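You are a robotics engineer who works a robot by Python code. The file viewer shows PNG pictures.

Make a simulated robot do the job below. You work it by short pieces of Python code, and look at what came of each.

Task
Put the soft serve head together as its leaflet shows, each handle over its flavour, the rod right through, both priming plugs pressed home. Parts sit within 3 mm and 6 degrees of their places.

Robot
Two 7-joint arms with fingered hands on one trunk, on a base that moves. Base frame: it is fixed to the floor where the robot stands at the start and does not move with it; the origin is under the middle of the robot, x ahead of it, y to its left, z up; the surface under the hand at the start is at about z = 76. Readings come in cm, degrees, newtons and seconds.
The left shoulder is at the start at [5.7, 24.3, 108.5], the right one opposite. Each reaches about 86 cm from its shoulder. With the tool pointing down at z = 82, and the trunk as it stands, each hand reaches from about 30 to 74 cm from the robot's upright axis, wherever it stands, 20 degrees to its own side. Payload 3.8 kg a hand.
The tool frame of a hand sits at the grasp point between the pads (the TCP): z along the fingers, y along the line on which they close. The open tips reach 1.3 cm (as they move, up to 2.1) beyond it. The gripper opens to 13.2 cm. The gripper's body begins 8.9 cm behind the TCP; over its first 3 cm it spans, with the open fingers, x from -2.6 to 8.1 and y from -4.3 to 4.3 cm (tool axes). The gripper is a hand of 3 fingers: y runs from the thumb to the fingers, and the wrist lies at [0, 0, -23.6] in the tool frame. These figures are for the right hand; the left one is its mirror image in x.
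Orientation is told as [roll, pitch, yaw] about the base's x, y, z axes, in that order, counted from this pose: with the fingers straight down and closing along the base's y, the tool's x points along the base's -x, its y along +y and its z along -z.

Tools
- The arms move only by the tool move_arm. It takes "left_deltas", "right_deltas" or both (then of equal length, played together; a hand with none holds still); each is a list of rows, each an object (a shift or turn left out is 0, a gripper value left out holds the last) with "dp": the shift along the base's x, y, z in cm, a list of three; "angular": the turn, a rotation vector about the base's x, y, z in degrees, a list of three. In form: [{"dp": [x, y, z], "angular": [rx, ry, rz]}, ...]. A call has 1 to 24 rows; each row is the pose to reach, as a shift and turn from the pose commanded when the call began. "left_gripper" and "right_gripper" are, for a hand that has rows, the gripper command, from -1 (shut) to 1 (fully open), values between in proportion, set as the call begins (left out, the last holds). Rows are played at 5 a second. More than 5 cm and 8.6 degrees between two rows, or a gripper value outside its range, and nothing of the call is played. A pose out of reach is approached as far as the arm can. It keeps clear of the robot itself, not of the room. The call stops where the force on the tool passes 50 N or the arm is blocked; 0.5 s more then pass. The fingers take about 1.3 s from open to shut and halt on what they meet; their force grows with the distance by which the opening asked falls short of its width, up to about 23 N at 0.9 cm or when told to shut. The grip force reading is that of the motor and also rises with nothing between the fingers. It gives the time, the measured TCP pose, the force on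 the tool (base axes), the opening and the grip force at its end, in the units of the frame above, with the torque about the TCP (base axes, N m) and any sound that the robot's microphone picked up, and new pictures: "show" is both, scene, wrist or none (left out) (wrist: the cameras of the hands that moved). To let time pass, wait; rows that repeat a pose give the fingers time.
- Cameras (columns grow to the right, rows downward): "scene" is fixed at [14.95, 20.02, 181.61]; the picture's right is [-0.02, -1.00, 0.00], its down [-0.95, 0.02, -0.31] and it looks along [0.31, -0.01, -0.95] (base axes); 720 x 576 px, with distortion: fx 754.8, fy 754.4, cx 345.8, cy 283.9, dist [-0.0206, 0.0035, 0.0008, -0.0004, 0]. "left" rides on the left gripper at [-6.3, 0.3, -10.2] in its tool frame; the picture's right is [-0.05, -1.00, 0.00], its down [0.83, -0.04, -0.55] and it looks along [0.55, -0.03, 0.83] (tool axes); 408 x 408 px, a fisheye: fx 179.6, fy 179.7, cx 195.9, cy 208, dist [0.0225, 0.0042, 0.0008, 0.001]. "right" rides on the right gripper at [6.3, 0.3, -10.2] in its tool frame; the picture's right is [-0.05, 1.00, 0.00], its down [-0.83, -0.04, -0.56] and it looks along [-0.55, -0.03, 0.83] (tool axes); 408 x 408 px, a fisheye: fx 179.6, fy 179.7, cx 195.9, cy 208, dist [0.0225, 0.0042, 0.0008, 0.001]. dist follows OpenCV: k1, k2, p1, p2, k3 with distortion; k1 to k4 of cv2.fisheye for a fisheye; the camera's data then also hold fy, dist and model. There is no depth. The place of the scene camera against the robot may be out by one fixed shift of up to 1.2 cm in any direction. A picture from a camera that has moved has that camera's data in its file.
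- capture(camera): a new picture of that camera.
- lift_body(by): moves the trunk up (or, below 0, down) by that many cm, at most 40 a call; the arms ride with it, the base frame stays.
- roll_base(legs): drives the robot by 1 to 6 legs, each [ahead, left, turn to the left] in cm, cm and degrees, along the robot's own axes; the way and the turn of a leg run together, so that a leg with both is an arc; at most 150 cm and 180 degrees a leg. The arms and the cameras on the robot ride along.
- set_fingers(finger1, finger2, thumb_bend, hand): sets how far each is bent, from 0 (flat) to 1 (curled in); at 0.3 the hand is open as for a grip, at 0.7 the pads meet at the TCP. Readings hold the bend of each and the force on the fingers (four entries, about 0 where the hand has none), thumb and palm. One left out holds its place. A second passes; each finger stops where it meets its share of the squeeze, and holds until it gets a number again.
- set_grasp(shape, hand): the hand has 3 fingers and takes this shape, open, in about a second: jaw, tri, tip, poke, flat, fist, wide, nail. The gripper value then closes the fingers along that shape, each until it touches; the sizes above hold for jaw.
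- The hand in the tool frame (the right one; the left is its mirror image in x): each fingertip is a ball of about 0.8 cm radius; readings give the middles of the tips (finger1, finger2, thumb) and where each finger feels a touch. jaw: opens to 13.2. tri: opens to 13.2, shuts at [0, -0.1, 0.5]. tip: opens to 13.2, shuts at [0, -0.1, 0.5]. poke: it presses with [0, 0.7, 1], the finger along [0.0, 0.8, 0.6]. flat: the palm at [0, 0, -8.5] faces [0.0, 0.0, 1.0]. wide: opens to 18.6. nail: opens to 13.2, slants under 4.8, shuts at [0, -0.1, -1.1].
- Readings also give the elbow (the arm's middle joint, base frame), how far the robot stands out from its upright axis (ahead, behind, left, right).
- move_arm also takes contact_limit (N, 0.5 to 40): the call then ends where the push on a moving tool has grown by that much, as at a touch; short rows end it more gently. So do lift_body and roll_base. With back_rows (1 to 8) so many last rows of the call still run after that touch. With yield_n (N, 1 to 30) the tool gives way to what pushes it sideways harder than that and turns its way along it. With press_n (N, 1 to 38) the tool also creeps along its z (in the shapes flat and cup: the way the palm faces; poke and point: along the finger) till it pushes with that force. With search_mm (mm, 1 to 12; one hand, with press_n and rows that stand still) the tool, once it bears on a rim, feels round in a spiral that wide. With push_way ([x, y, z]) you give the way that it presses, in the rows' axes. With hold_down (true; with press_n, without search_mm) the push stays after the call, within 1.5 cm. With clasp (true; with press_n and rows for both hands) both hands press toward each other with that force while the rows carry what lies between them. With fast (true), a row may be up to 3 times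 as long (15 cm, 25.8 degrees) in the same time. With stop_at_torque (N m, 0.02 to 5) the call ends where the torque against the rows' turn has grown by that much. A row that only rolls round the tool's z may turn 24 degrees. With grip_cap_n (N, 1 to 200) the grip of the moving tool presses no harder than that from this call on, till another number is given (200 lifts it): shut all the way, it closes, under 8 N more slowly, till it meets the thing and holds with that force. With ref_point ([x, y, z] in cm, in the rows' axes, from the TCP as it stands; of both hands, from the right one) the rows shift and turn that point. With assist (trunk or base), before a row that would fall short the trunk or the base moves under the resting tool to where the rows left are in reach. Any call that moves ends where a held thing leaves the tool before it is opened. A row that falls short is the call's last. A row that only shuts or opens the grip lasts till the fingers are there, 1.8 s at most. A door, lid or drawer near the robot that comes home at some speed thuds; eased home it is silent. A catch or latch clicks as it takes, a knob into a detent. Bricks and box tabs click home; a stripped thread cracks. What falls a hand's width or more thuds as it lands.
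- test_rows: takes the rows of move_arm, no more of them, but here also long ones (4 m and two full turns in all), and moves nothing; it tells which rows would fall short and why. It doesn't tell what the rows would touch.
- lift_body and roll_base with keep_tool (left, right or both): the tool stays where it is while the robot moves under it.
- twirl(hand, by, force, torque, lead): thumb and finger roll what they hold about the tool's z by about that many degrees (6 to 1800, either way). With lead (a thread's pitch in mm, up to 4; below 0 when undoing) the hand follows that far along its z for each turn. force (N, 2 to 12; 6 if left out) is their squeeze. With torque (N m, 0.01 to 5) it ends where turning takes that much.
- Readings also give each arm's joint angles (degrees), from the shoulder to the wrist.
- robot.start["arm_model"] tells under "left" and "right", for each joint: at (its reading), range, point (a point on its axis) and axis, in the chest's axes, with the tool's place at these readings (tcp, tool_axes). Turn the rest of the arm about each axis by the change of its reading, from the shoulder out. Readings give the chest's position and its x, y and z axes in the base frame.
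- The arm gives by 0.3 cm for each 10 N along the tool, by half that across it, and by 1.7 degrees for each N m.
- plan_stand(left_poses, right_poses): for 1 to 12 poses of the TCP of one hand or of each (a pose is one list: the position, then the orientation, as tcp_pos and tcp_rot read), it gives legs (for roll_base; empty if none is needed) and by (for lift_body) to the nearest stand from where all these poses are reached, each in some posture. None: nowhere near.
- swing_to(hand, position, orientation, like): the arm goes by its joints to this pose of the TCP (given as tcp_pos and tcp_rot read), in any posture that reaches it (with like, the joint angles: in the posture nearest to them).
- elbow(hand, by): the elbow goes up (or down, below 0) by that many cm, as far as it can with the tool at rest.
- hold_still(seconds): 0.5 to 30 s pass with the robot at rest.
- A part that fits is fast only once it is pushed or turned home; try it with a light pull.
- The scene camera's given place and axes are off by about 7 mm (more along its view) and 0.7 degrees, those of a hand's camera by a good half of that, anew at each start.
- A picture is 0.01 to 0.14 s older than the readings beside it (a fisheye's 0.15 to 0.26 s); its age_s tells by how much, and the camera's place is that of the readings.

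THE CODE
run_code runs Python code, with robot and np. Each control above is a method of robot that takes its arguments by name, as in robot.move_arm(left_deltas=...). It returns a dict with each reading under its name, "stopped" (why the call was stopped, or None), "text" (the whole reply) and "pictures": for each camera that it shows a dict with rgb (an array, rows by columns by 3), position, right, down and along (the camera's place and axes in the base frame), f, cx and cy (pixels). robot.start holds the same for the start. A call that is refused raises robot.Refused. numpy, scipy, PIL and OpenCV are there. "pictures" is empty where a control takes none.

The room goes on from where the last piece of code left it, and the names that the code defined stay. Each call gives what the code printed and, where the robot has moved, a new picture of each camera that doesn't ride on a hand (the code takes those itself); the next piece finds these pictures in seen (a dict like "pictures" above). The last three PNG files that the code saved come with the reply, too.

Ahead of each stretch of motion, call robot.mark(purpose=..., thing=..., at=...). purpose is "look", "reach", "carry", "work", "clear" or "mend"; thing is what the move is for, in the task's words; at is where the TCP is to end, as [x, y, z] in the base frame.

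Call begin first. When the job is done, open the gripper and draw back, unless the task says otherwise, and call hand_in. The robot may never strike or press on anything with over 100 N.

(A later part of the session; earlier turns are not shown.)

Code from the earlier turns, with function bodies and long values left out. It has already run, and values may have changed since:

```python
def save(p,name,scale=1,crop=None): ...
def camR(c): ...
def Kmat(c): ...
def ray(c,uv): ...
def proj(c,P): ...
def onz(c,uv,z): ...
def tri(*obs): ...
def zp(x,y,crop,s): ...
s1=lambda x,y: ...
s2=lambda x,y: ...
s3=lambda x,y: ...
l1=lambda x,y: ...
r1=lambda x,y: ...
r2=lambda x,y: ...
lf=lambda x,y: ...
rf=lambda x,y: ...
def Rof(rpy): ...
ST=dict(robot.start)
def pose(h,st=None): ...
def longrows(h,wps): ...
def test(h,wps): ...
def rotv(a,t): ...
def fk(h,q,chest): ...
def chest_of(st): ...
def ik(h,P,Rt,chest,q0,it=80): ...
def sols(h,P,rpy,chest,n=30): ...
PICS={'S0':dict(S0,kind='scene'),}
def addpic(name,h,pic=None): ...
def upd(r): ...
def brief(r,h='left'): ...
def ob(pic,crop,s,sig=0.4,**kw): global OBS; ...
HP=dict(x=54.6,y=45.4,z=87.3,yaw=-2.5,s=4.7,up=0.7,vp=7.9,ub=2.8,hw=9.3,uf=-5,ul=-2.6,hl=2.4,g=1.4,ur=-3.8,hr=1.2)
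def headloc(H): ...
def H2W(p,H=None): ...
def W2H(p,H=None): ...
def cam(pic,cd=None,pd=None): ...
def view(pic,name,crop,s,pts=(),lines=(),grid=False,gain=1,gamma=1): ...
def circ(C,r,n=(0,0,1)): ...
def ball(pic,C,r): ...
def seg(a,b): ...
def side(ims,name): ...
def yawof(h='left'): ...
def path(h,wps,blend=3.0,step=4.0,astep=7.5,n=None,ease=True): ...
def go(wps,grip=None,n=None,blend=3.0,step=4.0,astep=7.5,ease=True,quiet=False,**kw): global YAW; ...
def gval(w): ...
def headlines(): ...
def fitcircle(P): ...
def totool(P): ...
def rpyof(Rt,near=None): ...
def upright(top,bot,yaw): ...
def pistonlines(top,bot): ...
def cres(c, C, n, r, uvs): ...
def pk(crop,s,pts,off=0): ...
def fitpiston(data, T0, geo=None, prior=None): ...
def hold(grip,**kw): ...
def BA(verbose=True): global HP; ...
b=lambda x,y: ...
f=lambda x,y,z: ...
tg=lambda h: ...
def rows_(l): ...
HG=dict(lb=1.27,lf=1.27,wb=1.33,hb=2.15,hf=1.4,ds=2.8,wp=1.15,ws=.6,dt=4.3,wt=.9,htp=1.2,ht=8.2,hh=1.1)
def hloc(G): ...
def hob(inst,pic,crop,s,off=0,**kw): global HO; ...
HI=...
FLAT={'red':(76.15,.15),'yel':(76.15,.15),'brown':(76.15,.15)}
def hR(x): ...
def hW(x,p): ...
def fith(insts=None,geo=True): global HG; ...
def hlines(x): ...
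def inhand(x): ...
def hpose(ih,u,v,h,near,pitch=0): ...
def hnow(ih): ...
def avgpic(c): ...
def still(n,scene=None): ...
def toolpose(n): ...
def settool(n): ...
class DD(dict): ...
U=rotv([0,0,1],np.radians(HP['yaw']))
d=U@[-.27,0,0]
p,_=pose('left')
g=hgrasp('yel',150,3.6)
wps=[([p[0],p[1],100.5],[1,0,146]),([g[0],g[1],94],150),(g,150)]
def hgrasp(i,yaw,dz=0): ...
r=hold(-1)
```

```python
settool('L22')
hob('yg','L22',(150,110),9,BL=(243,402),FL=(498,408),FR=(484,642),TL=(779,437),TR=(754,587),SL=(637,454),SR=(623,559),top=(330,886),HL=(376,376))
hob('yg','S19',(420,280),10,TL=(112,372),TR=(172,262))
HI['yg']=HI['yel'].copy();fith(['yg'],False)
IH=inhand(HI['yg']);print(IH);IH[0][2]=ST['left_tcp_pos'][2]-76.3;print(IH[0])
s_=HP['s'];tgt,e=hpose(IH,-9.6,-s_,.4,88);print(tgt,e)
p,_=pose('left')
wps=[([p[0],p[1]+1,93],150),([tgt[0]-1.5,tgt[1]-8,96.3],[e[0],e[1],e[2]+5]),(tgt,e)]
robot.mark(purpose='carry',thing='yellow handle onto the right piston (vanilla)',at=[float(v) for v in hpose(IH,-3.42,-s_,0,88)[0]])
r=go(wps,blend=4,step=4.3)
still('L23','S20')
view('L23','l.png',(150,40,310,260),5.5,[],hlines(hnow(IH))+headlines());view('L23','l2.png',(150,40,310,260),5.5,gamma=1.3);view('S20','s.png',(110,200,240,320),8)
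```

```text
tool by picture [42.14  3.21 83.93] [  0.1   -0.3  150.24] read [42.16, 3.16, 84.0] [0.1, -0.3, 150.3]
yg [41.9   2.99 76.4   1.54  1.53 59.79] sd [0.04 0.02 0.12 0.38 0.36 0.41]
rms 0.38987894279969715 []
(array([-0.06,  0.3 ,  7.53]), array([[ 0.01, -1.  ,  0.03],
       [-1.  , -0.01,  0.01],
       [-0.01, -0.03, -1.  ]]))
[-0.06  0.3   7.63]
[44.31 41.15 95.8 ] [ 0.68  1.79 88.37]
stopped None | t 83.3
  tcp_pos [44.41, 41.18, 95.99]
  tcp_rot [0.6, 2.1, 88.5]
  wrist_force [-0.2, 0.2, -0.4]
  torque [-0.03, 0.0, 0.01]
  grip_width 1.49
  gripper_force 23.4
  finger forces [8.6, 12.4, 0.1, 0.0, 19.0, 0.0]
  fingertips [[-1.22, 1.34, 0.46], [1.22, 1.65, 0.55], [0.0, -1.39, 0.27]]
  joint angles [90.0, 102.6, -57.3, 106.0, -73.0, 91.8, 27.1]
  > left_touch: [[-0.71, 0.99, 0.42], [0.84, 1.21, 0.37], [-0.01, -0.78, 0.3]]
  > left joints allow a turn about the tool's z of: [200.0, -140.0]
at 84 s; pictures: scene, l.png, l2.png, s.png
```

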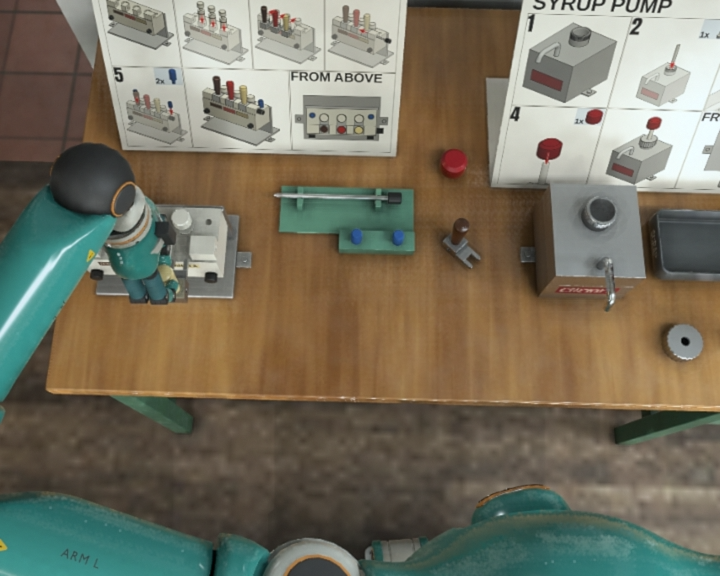

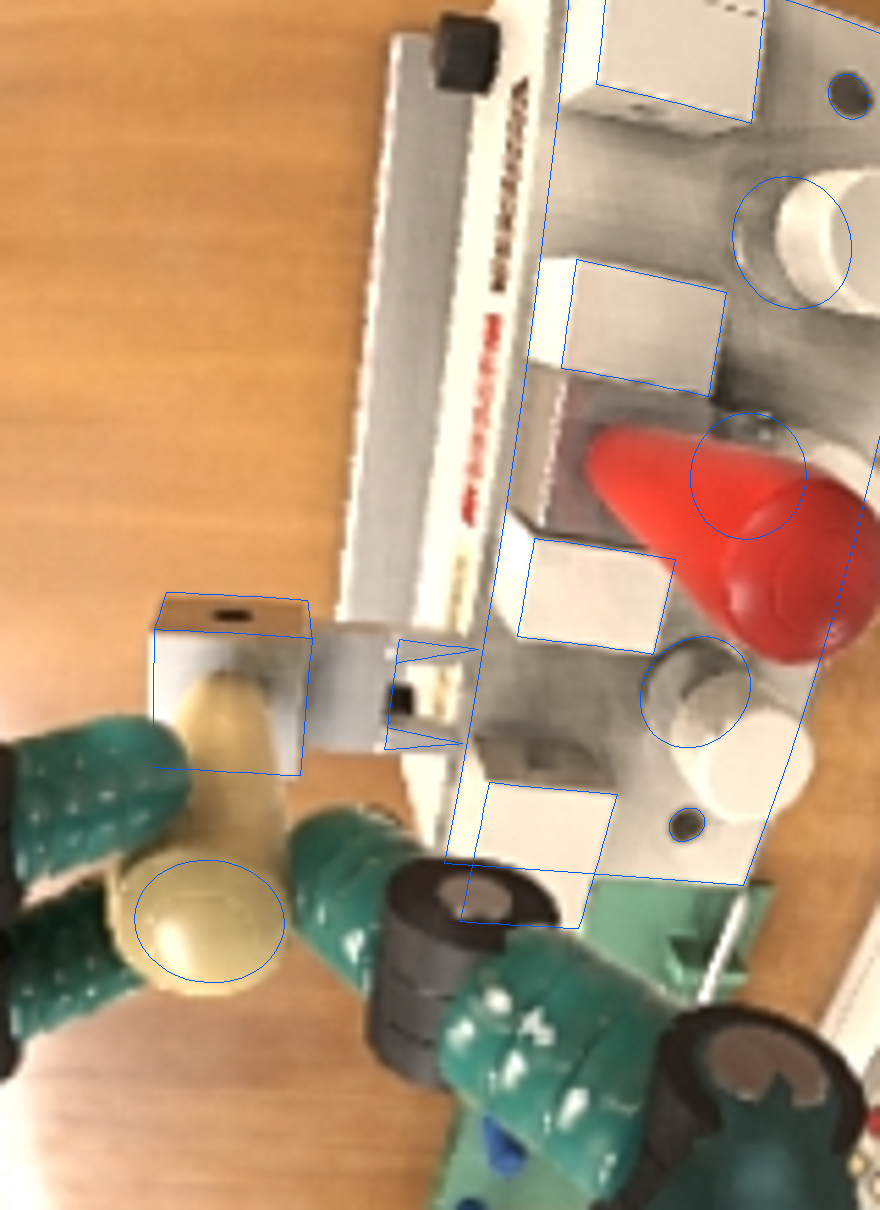

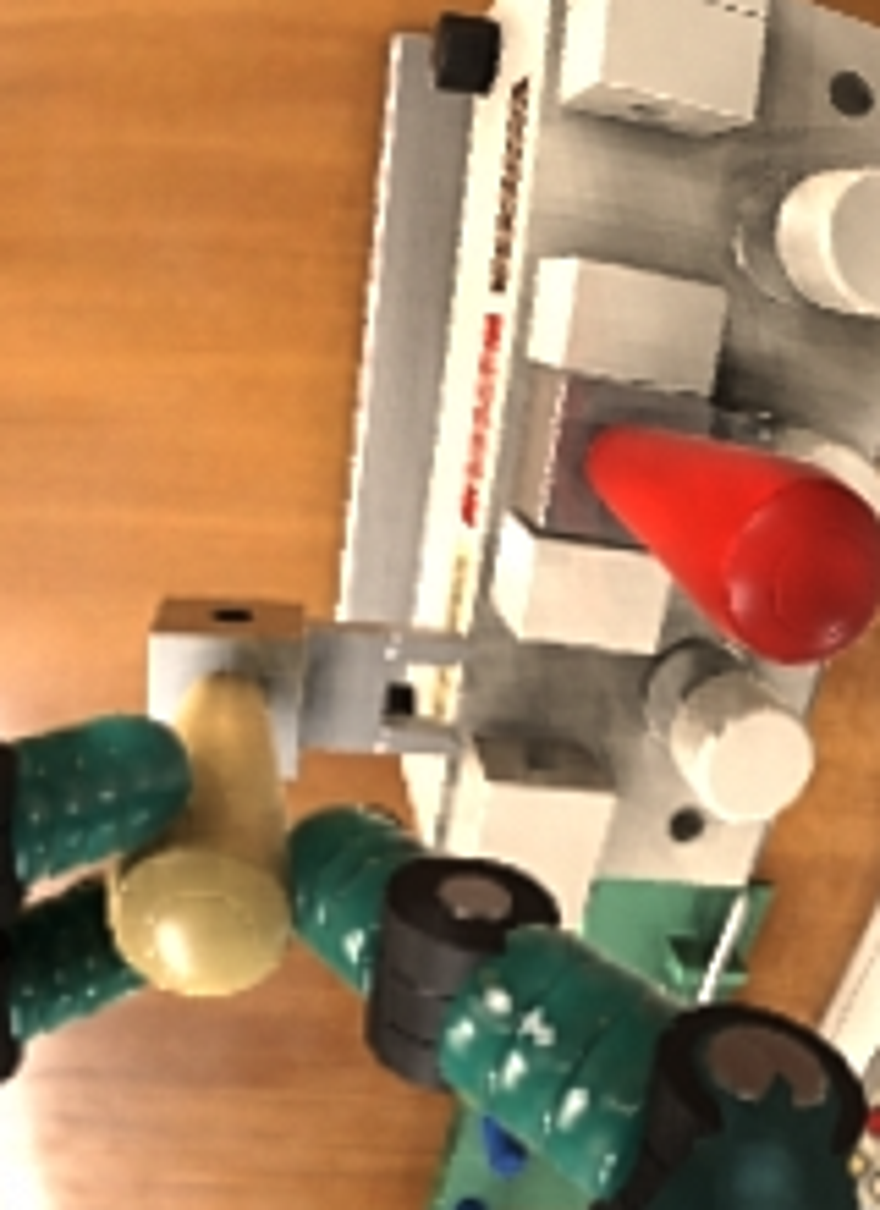

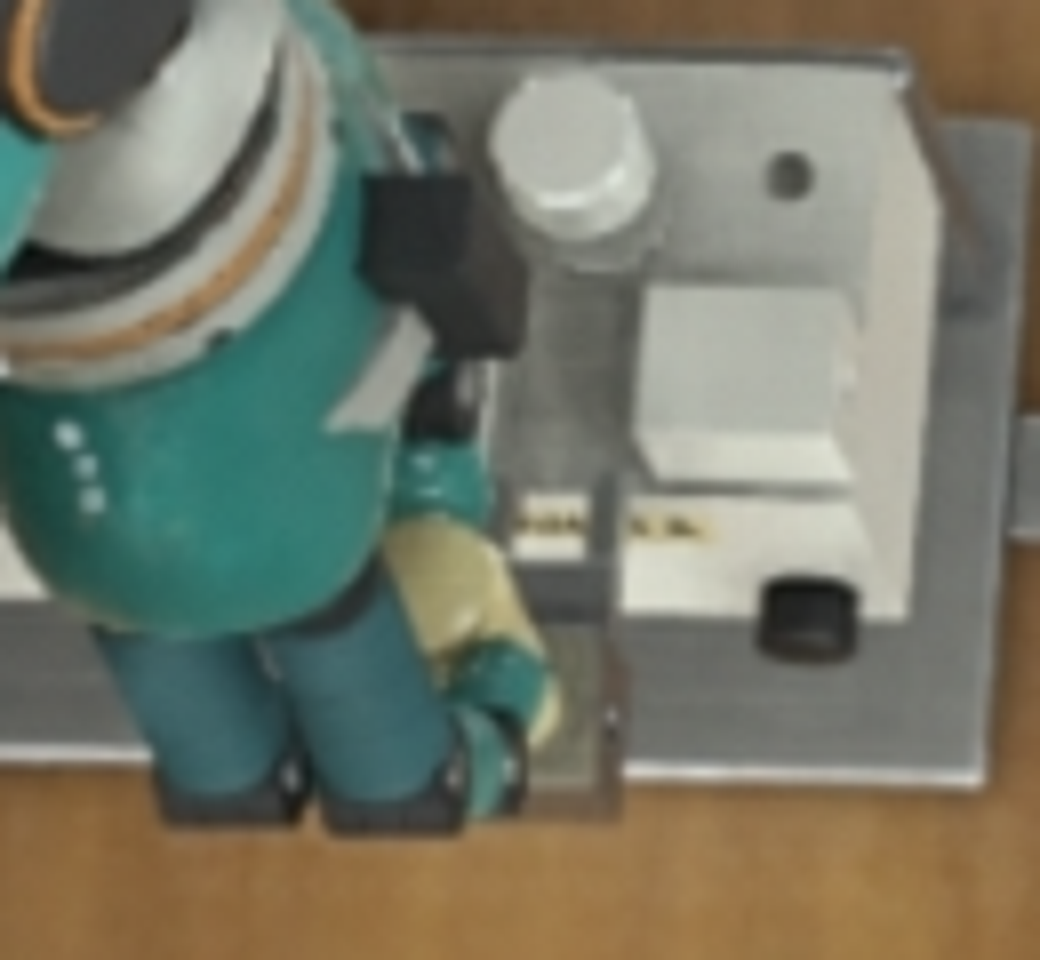

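```python
ob('L23',(150,40),5.5,pl=(851,93),pr=(686,824),l0FR=(599,84),l0BR=(753,122),l1FL=(578,260),l1BL=(726,291),l1FR=(563,367),l1BR=(711,395),l2FL=(534,539),l2FR=(518,637),l2BR=(655,653),l3FL=(487,783),l3BL=(616,794),TBR=(743,886),b0FR=(561,101),b1FL=(541,260),b1FR=(528,359))
BA(False);settool('L23')
hob('yh','L23',(150,40),5.5,BL=(150,632),FL=(307,638),FR=(297,778),SL=(394,659),SR=(386,722),top=(201,928),HL=(232,615),bL=(164,598),fL=(303,604))
hob('yh','S20',(110,200),8,BR=(598,790),bR=(617,822),SR=(587,563),SL=(512,560),HR=(612,712),TR=(606,472))
HI['yh']=hnow(IH);fith(['yh'],False)
def rep(i): print(i,'in head',W2H(HI[i][:3]),'tilt',HI[i][3:5],'yaw',round(HI[i][5]-HP['yaw'],1))
rep('yh');print(inhand(HI['yh'])[0],IH[0])
hob('rp','L23',(150,40),5.5,BL=(566,377),BR=(544,528),top=(812,570),FL=(712,403))
hob('rp','S18',(70,190),7,BL=(436,433),BR=(579,436),top=(425,243))
HI['rp']=np.r_[H2W([-3.4,0,0]),0,0,-2];FLAT['rp']=(HP['z'],.02);fith(['rp'],False);rep('rp')
```

```text
{'x': 53.68, 'y': 45.24, 'z': 87.78, 'yaw': -2.09, 's': 4.61, 'up': 0.69, 'vp': 7.71, 'ub': 2.69, 'hw': 9.17, 'uf': -4.69, 'ul': -2.15, 'hl': 2.19, 'g': 1.43, 'ur': -3.42, 'hr': 1.12} sd [0.03 0.02 0.14 0.09]
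[ 0.27  0.15  0.19 -0.31 -0.21  0.08] [0.03 0.08 0.11 0.08 0.07 0.08] [-0.04 -0.09  0.65 -0.31  0.08 -0.54]
tool by picture [44.33 41.15 95.93] [ 0.59  2.05 88.62] read [44.41, 41.15, 96.0] [0.6, 2.0, 88.6]
yh [44.   40.86 88.21  0.23 -0.51 -0.35] sd [0.02 0.02 0.05 0.35 0.22 0.4 ]
rms 0.5562022935511479 [(('yh', 'S20', 'HR'), [0.2, 1.9])]
yh in head [-9.51 -4.73  0.43] tilt [ 0.23 -0.51] yaw 1.7
[0.02 0.24 7.73] [-0.06  0.3   7.63]
rp [50.37 45.4  87.77 -0.01 -0.01 -1.23] sd [0.02 0.02 0.02 0.05 0.05 0.66]
rms 0.302792012021671 []
rp in head [-3.31  0.04 -0.01] tilt [-0.01 -0.01] yaw 0.9
at 84 s; pictures: none, as the robot has not moved
```

```python
IH=inhand(HI['yh']);s_=HP['s']
wps=[hpose(IH,-8.6,-s_,.22,88),hpose(IH,-3.38,-s_,.2,88),hpose(IH,-3.38,-s_,-.3,88)]
r=go(wps,blend=.15,step=.6,astep=1.5,contact_limit=3)
print(W2H(hnow(IH)[:3]))
still('L24','S21')
view('L24','l.png',(150,40,290,240),6,gamma=1.3);view('S21','s.png',(130,200,230,290),10)
```

```text
stopped stopped in row 14 (left hand): the force on the tool changed by as much as was asked; the commanded pose now lies on the row's line, as far along as the tool got | t 87.4
  tcp_pos [50.6, 40.95, 95.37]
  tcp_rot [1.1, 1.9, 86.8]
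  wrist_force [-0.2, 0.6, 0.9]
  torque [0.0, 0.03, -0.02]
  grip_width 1.5
  gripper_force 22.7
  finger forces [8.7, 13.8, 0.1, 0.0, 19.6, 0.1]
  fingertips [[-1.22, 1.34, 0.46], [1.22, 1.65, 0.55], [0.0, -1.39, 0.27]]
  joint angles [95.1, 90.7, -60.4, 91.4, -78.1, 95.9, 22.2]
  > left_touch: [[-0.74, 1.04, 0.42], [0.93, 1.15, 0.42], [0.06, -0.82, 0.31]]
  > left joints allow a turn about the tool's z of: [190.0, -150.0]
  > stopped in row 14 (left hand): the force on the tool changed by as much as was asked; the commanded pose now lies on the row's line, as far along as the tool got
[-3.31 -4.66 -0.12]
at 88 s; pictures: scene, l.png, s.png
```

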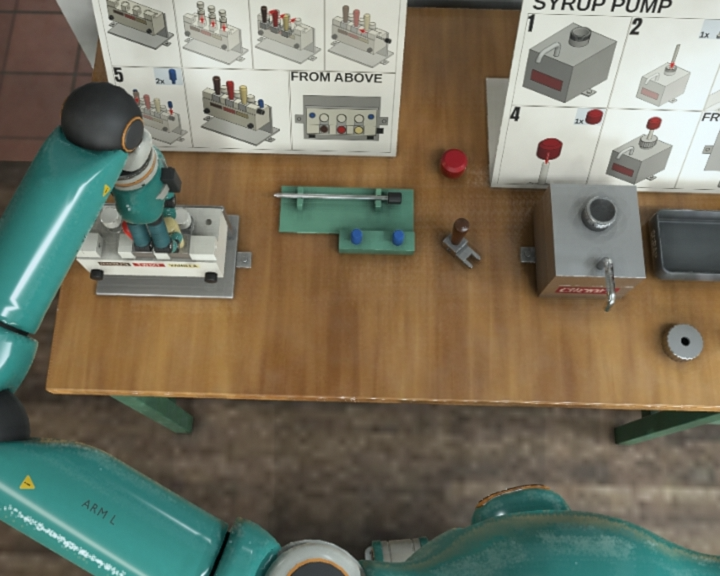

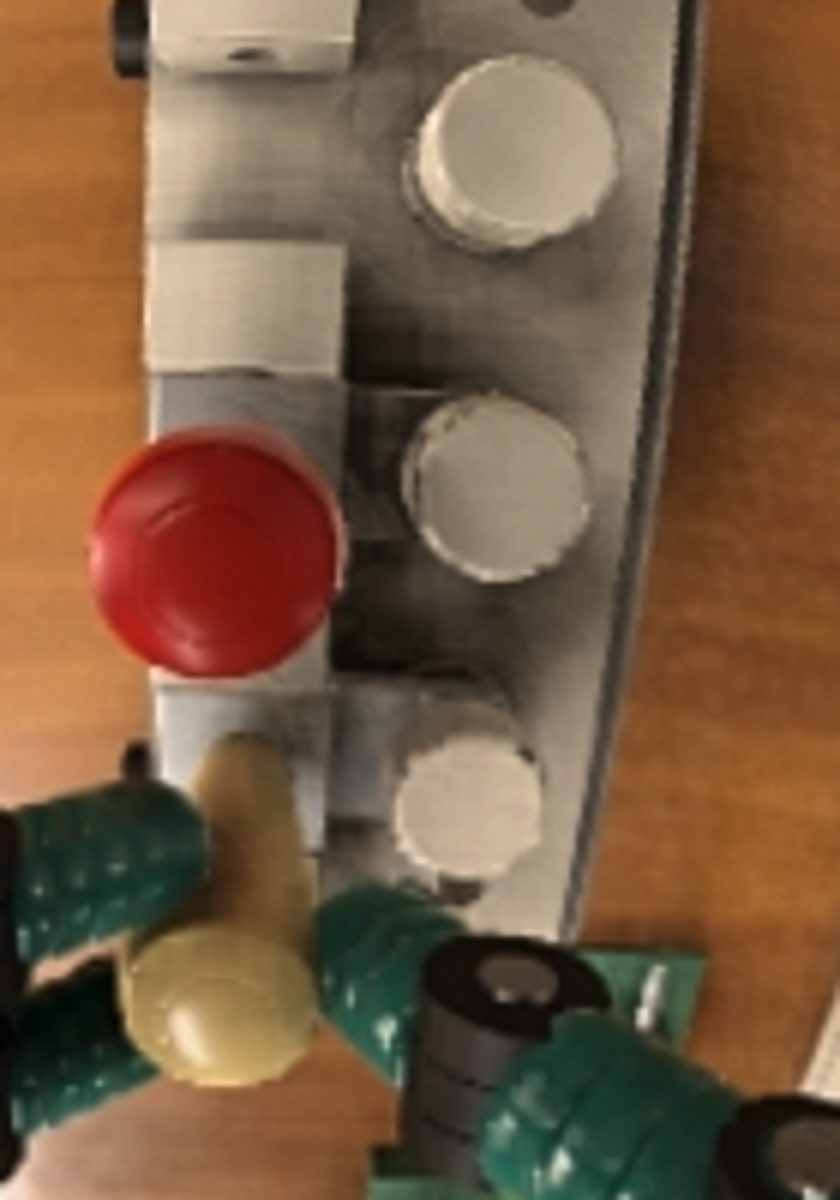

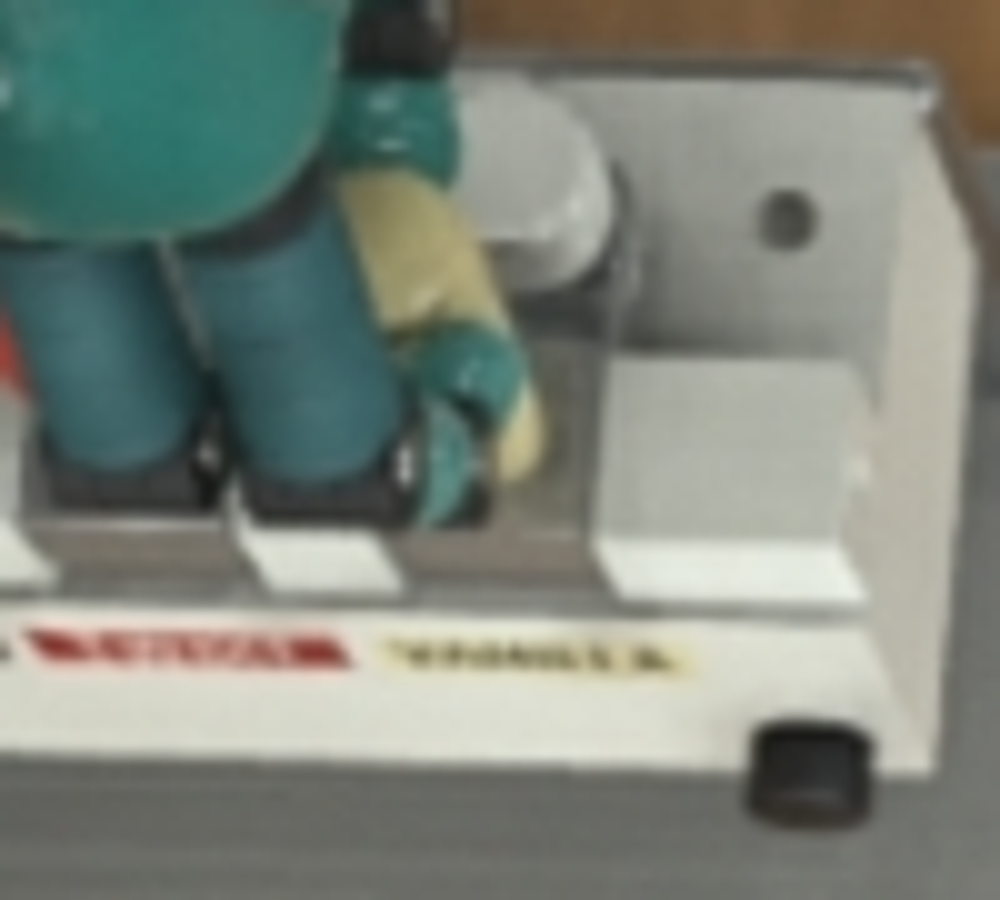

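```python
p,_=pose('left');g=hgrasp('brown',-45.7,3.6);print(g)
wps=[([p[0],p[1],101],[1,1,86]),([g[0],g[1],93],-40),(g,-45.7)]
rows,Q=path('left',wps,blend=2,step=4.3,astep=8);print(len(rows),Q[:5],robot.test_rows(left_deltas=rows)['text'])
robot.mark(purpose='clear',thing='yellow handle',at=[float(p[0]),float(p[1]),100])
hold(gval(4.6))
robot.mark(purpose='reach',thing='brown handle',at=[float(v) for v in hgrasp('brown',-45.7)])
r=go(wps,blend=2,step=4.3,astep=8)
still('L25','S22')
view('L25','l.png',(150,110,270,230),9,[],hlines(HI['brown']));view('S22','s.png',(70,190,230,300),7);save(PICS['L25'],'l2.png',2.5)
```

```text
[54.23  2.83 87.6 ]
20 [[ 50.57  41.02  97.52   1.     1.63  86.44]
 [ 50.67  39.96 100.64   0.97   1.    82.52]
 [ 50.89  37.64 100.29   0.91   0.91  74.84]
 [ 51.12  35.31  99.8    0.85   0.85  67.16]
 [ 51.34  32.98  99.32   0.79   0.79  59.48]] every row is in reach
left fingertips at the last pose, as now bent (base frame): [[56.0, 2.9, 87.1], [54.6, 4.8, 87.0], [53.2, 1.9, 87.2]]
stopped None | t 93.7
  tcp_pos [54.15, 2.76, 87.69]
  tcp_rot [0.2, 0.3, -45.8]
  wrist_force [-0.5, 0.2, -1.0]
  torque [-0.01, -0.02, -0.01]
  grip_width 4.6
  gripper_force 0.1
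  finger forces [0.0, 0.0, 0.0, 0.0, 0.0, 0.1]
  fingertips [[-1.21, 3.17, 0.52], [1.21, 3.1, 0.5], [0.11, -3.19, 0.39]]
  joint angles [105.6, 37.1, -66.2, 82.0, -94.2, 95.6, -68.8]
  > left joints allow a turn about the tool's z of: [100.0, -240.0]
at 94 s; pictures: scene, l.png, s.png, l2.png
```

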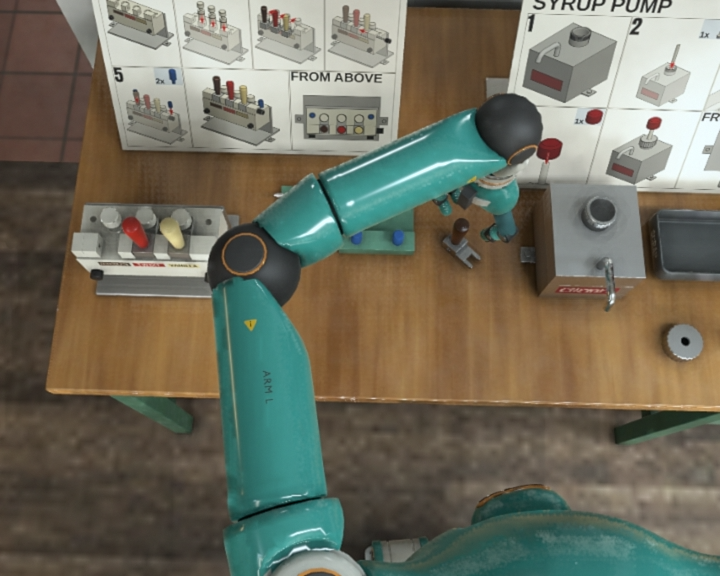

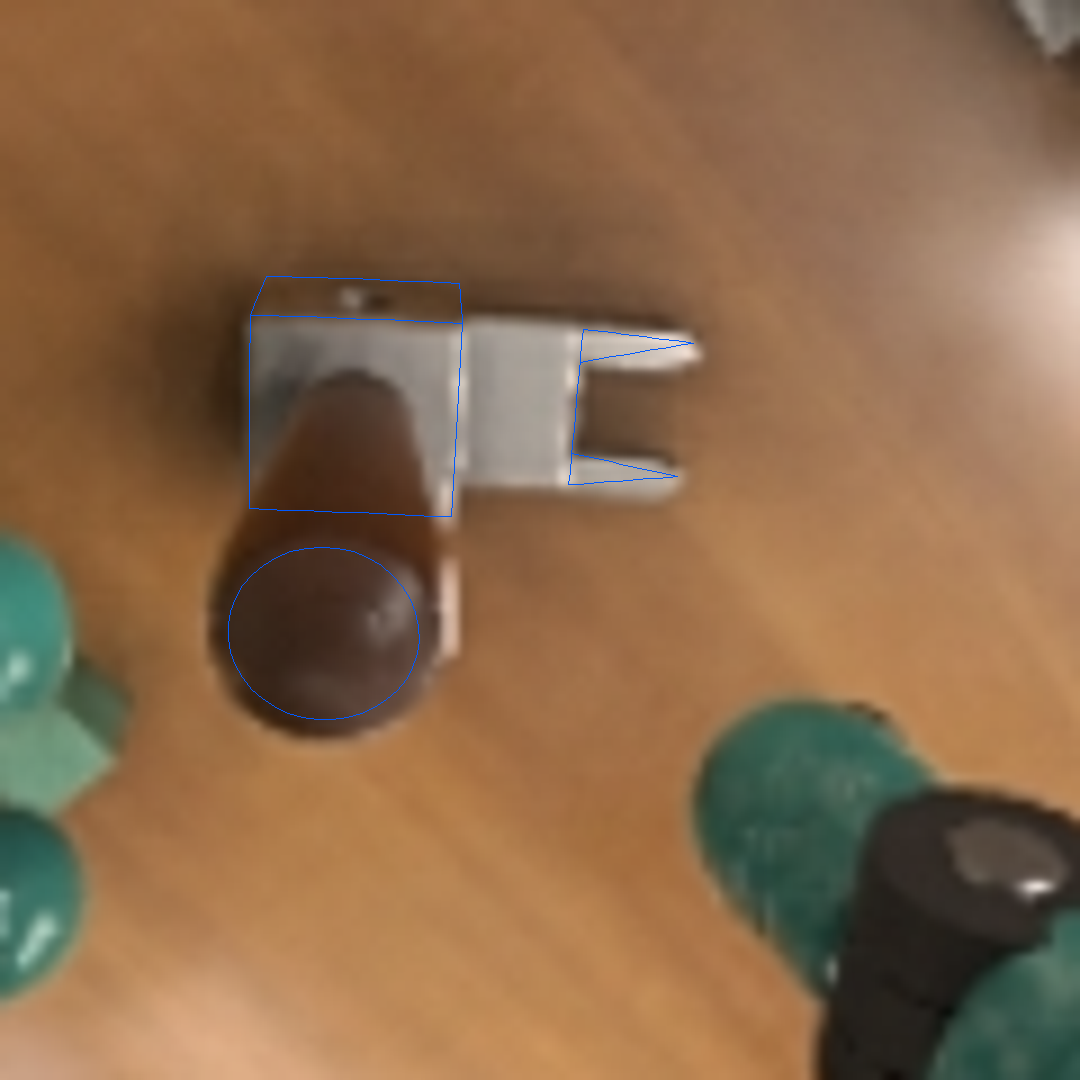

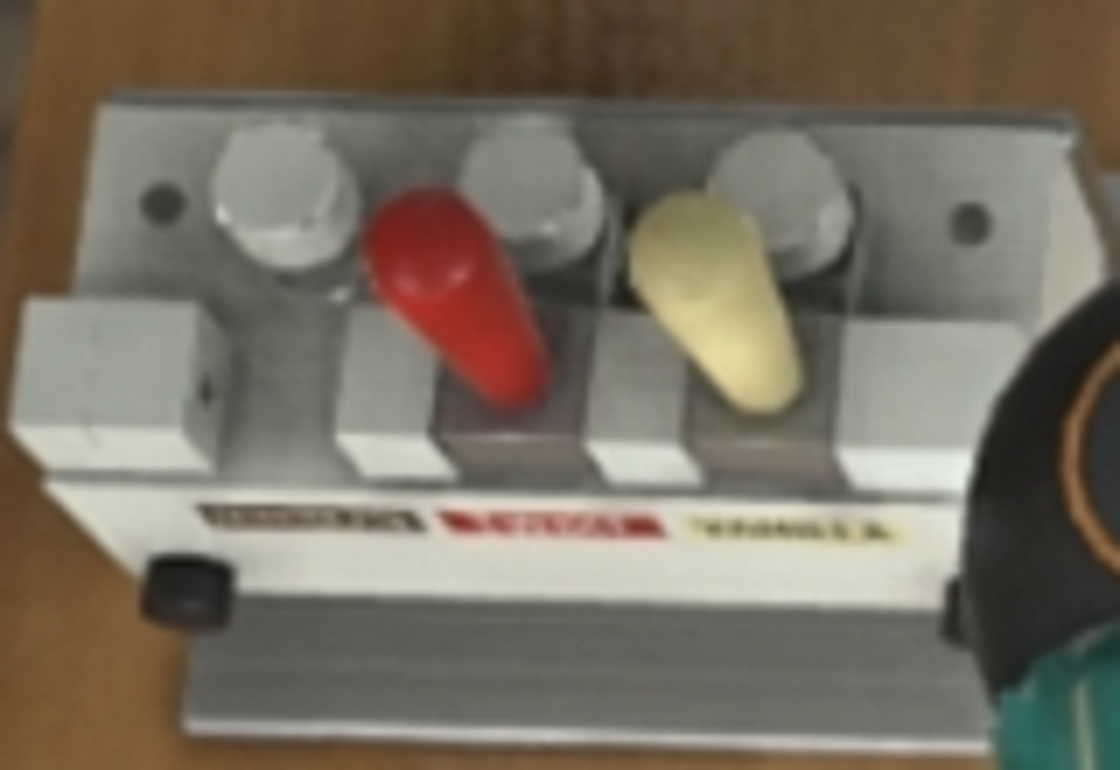

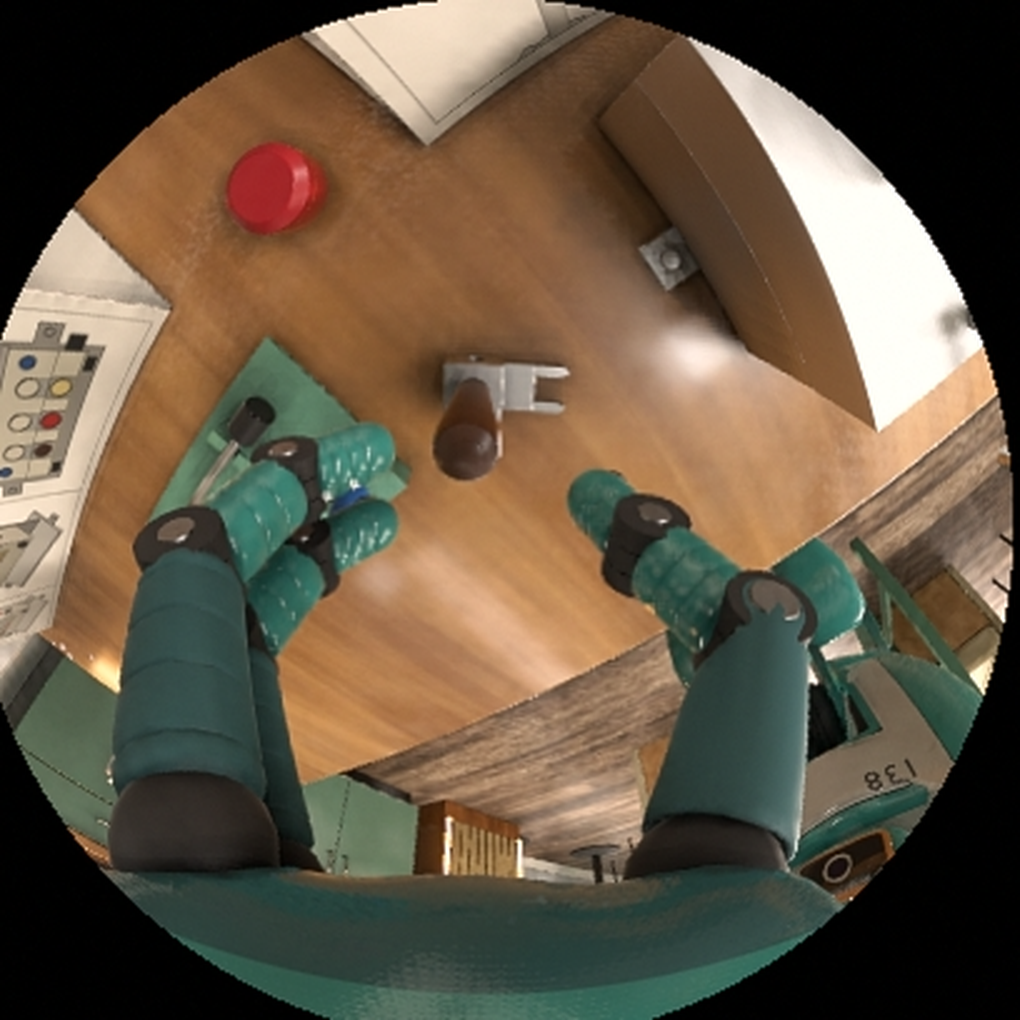

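```python
hob('brown','L25',(150,110),9,BL=(246,319),FL=(465,326),FR=(454,528),TL=(704,352),TR=(687,482),SL=(582,366),SR=(572,455),top=(324,642),HL=(363,299))
fith(['brown'],False);settool('L25')
r=go([(hgrasp('brown',-45.7)+Rof([0,0,-45.7])@[.03,.05,0],-45.7)],step=2.5,quiet=True)
r=hold(-1)
still('L26','S23');brief(ST)
view('L26','l2.png',(150,110,270,230),9);view('S23','s.png',(425,205,505,280),10)
```

```text
brown [  54.5     3.23   76.41    0.      0.01 -135.76] sd [0.01 0.01 0.03 0.05 0.05 0.3 ]
rms 0.34740065512450025 []
tool by picture [54.15  2.69 87.67] [  0.23   0.31 -45.81] read [54.14, 2.76, 87.7] [0.3, 0.3, -45.8]
stopped None | t 98.0
  tcp_pos [54.17, 3.05, 83.98]
  tcp_rot [-0.1, -0.1, -45.8]
  wrist_force [-0.3, 0.2, -0.9]
  torque [-0.02, 0.02, -0.01]
  grip_width 1.46
  gripper_force 17.2
  finger forces [8.1, 8.0, 0.0, 0.0, 15.3, 0.0]
  fingertips [[-1.18, 1.29, 0.48], [1.23, 1.33, 0.59], [0.08, -1.61, 0.29]]
  joint angles [102.3, 36.9, -67.7, 82.3, -96.7, 92.1, -69.1]
  > left_mean force: [0.38, 0.05, -0.18]
  > left_touch: [[-0.81, 0.93, 0.49], [0.82, 0.9, 0.54], [-0.05, -1.03, 0.28]]
  > right_mean force: [0.32, -0.08, -0.22]
at 98 s; pictures: scene, l2.png, s.png
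```

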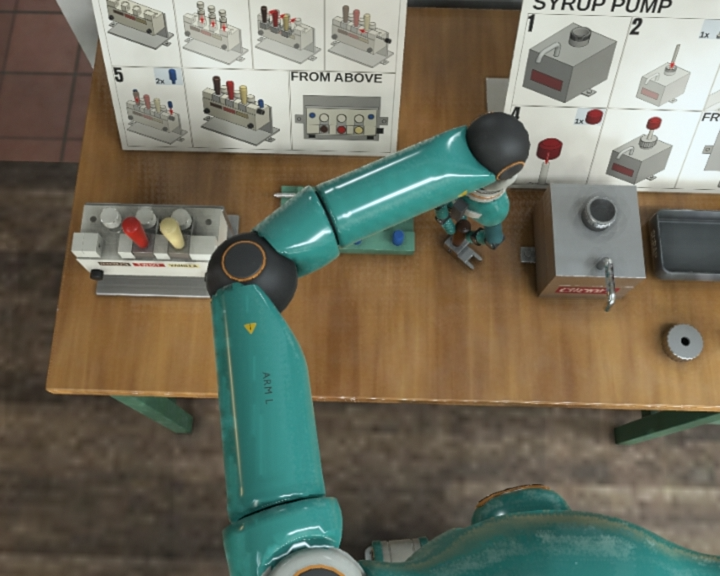

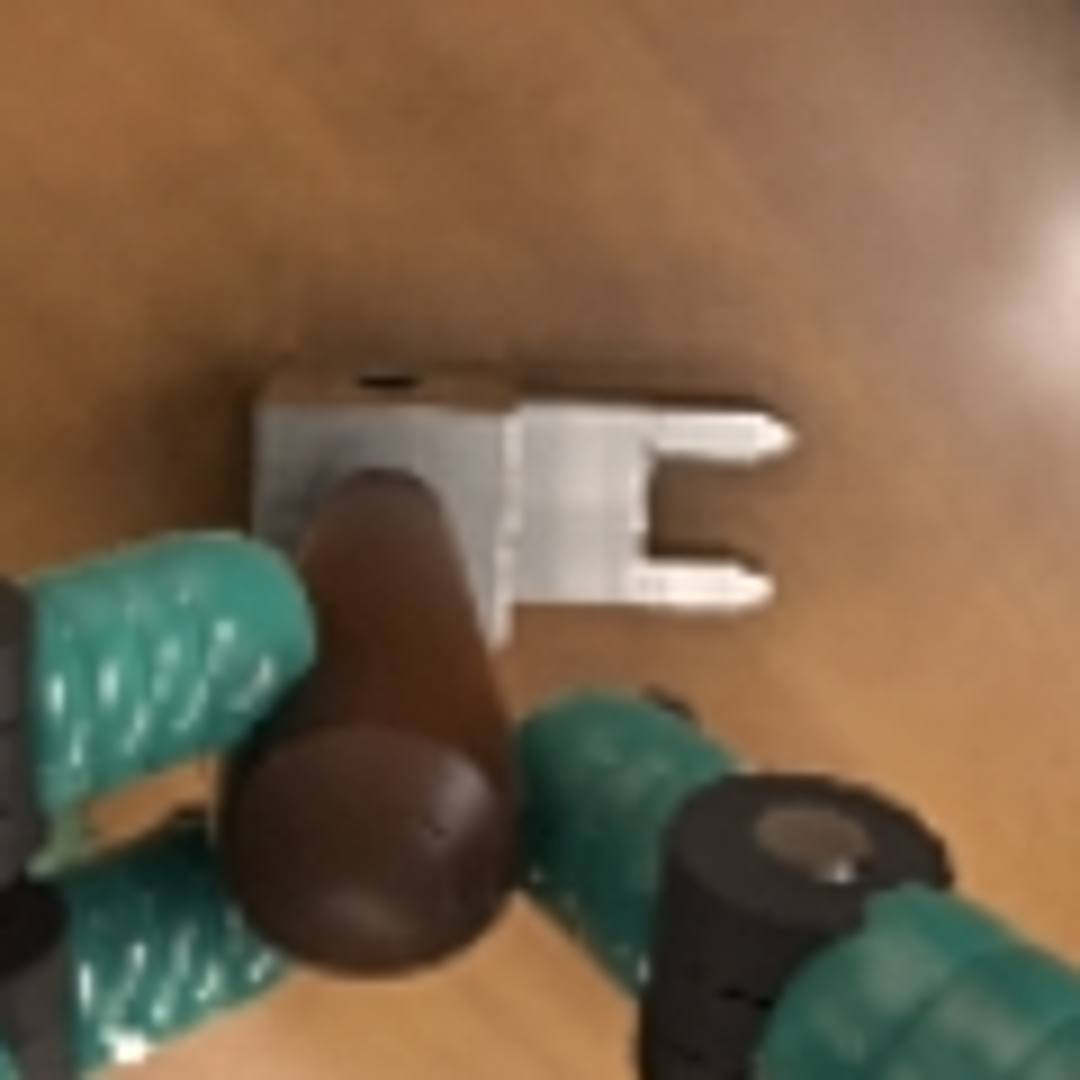

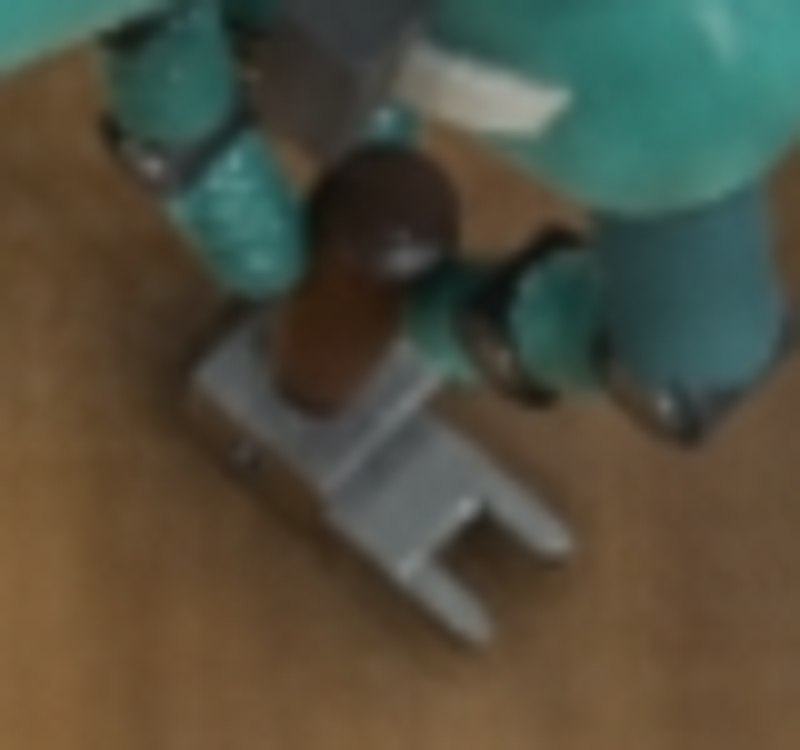

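```python
settool('L26')
hob('bg','L26',(150,110),9,BL=(255,404),FL=(520,413),FR=(503,648),TL=(795,437),TR=(774,588),SL=(652,455),SR=(641,560),top=(368,856),HL=(389,381))
hob('bg','S23',(425,205),10,BR=(192,375),FR=(328,492),FL=(442,375),TL=(570,548),TR=(487,641),top=(386,208),HR=(247,457))
HI['bg']=HI['brown'].copy();fith(['bg'],False)
IH=inhand(HI['bg']);print(IH)
s_=HP['s'];tgt,e=hpose(IH,-9.6,s_,.4,88);print(tgt,e)
p,_=pose('left')
wps=[([p[0],p[1],91],-45.7),([41,33,97.5],60),([41.5,tgt[1]-1.5,97],e),(tgt,e)]
rows,Q=path('left',wps,blend=4,step=4.5,astep=8.2);print(len(rows),Q[-8:],robot.test_rows(left_deltas=rows)['text'])
```

```text
tool by picture [54.15  2.98 83.92] [ -0.13  -0.05 -45.74] read [54.17, 3.05, 83.98] [-0.1, -0.1, -45.8]
bg [  54.24    3.1    76.52    0.65    0.75 -134.92] sd [0.02 0.02 0.03 0.26 0.25 0.36]
rms 0.29770532961064405 []
(array([0.03, 0.16, 7.4 ]), array([[-0.01, -1.  , -0.02],
       [-1.  ,  0.01, -0.  ],
       [ 0.  ,  0.02, -1.  ]]))
[44.4  50.08 95.58] [-0.04 -1.03 87.08]
21 [[42.55 29.45 96.73 -0.   -0.   47.51]
 [41.72 31.83 97.14 -0.   -0.03 55.08]
 [41.19 34.81 97.37 -0.01 -0.14 62.65]
 [41.19 38.78 97.31 -0.02 -0.38 70.05]
 [41.32 42.93 97.18 -0.03 -0.66 77.27]
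 [41.64 47.06 96.96 -0.04 -0.93 84.27]
 [43.21 49.46 96.16 -0.04 -1.03 87.08]
 [44.4  50.08 95.58 -0.04 -1.03 87.08]] every row is in reach
left fingertips at the last pose, as now bent (base frame): [[43.3, 51.4, 95.1], [43.2, 49.0, 95.1], [46.1, 50.0, 95.3]]
at 98 s; pictures: scene
```

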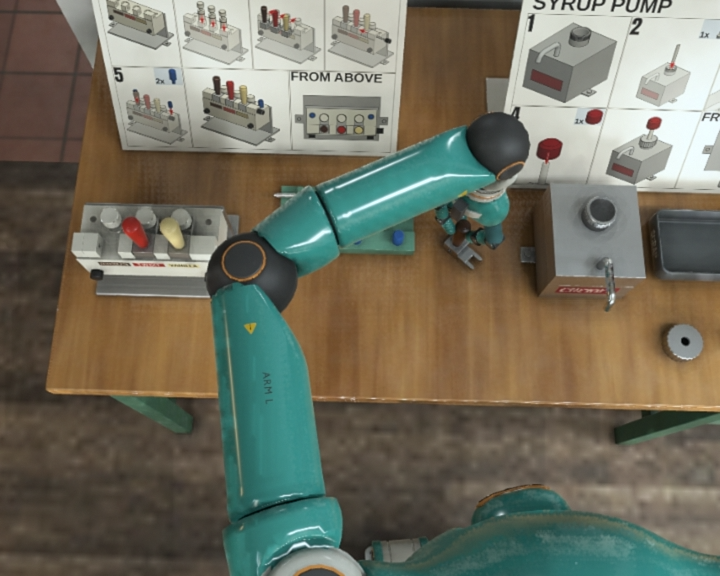

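```python
robot.mark(purpose='carry',thing='brown handle onto the left piston (chocolate)',at=[float(v) for v in hpose(IH,-3.42,s_,0,88)[0]])
r=go(wps,blend=4,step=4.5,astep=8.2)
still('L27','S24')
view('L27','l.png',(150,100,310,280),6,[],hlines(hnow(IH))+headlines());view('L27','l2.png',(150,100,310,280),6,gamma=1.3);view('S24','s.png',(60,200,190,320),8)
```

```text
stopped None | t 102.5
  tcp_pos [44.52, 50.18, 95.64]
  tcp_rot [-0.1, -1.1, 86.9]
  wrist_force [0.5, -0.5, 0.0]
  torque [-0.03, 0.01, 0.01]
  grip_width 1.4
  gripper_force 23.0
  finger forces [12.9, 11.1, 0.1, 0.0, 20.9, 0.0]
  fingertips [[-1.18, 1.29, 0.48], [1.23, 1.24, 0.53], [0.08, -1.61, 0.29]]
  joint angles [83.3, 106.7, -55.8, 96.1, -75.6, 90.5, 11.0]
  > left_touch: [[-0.82, 0.88, 0.58], [0.83, 0.88, 0.42], [-0.04, -1.01, 0.32]]
  > left joints allow a turn about the tool's z of: [180.0, -160.0]
at 103 s; pictures: scene, l.png, l2.png, s.png
```

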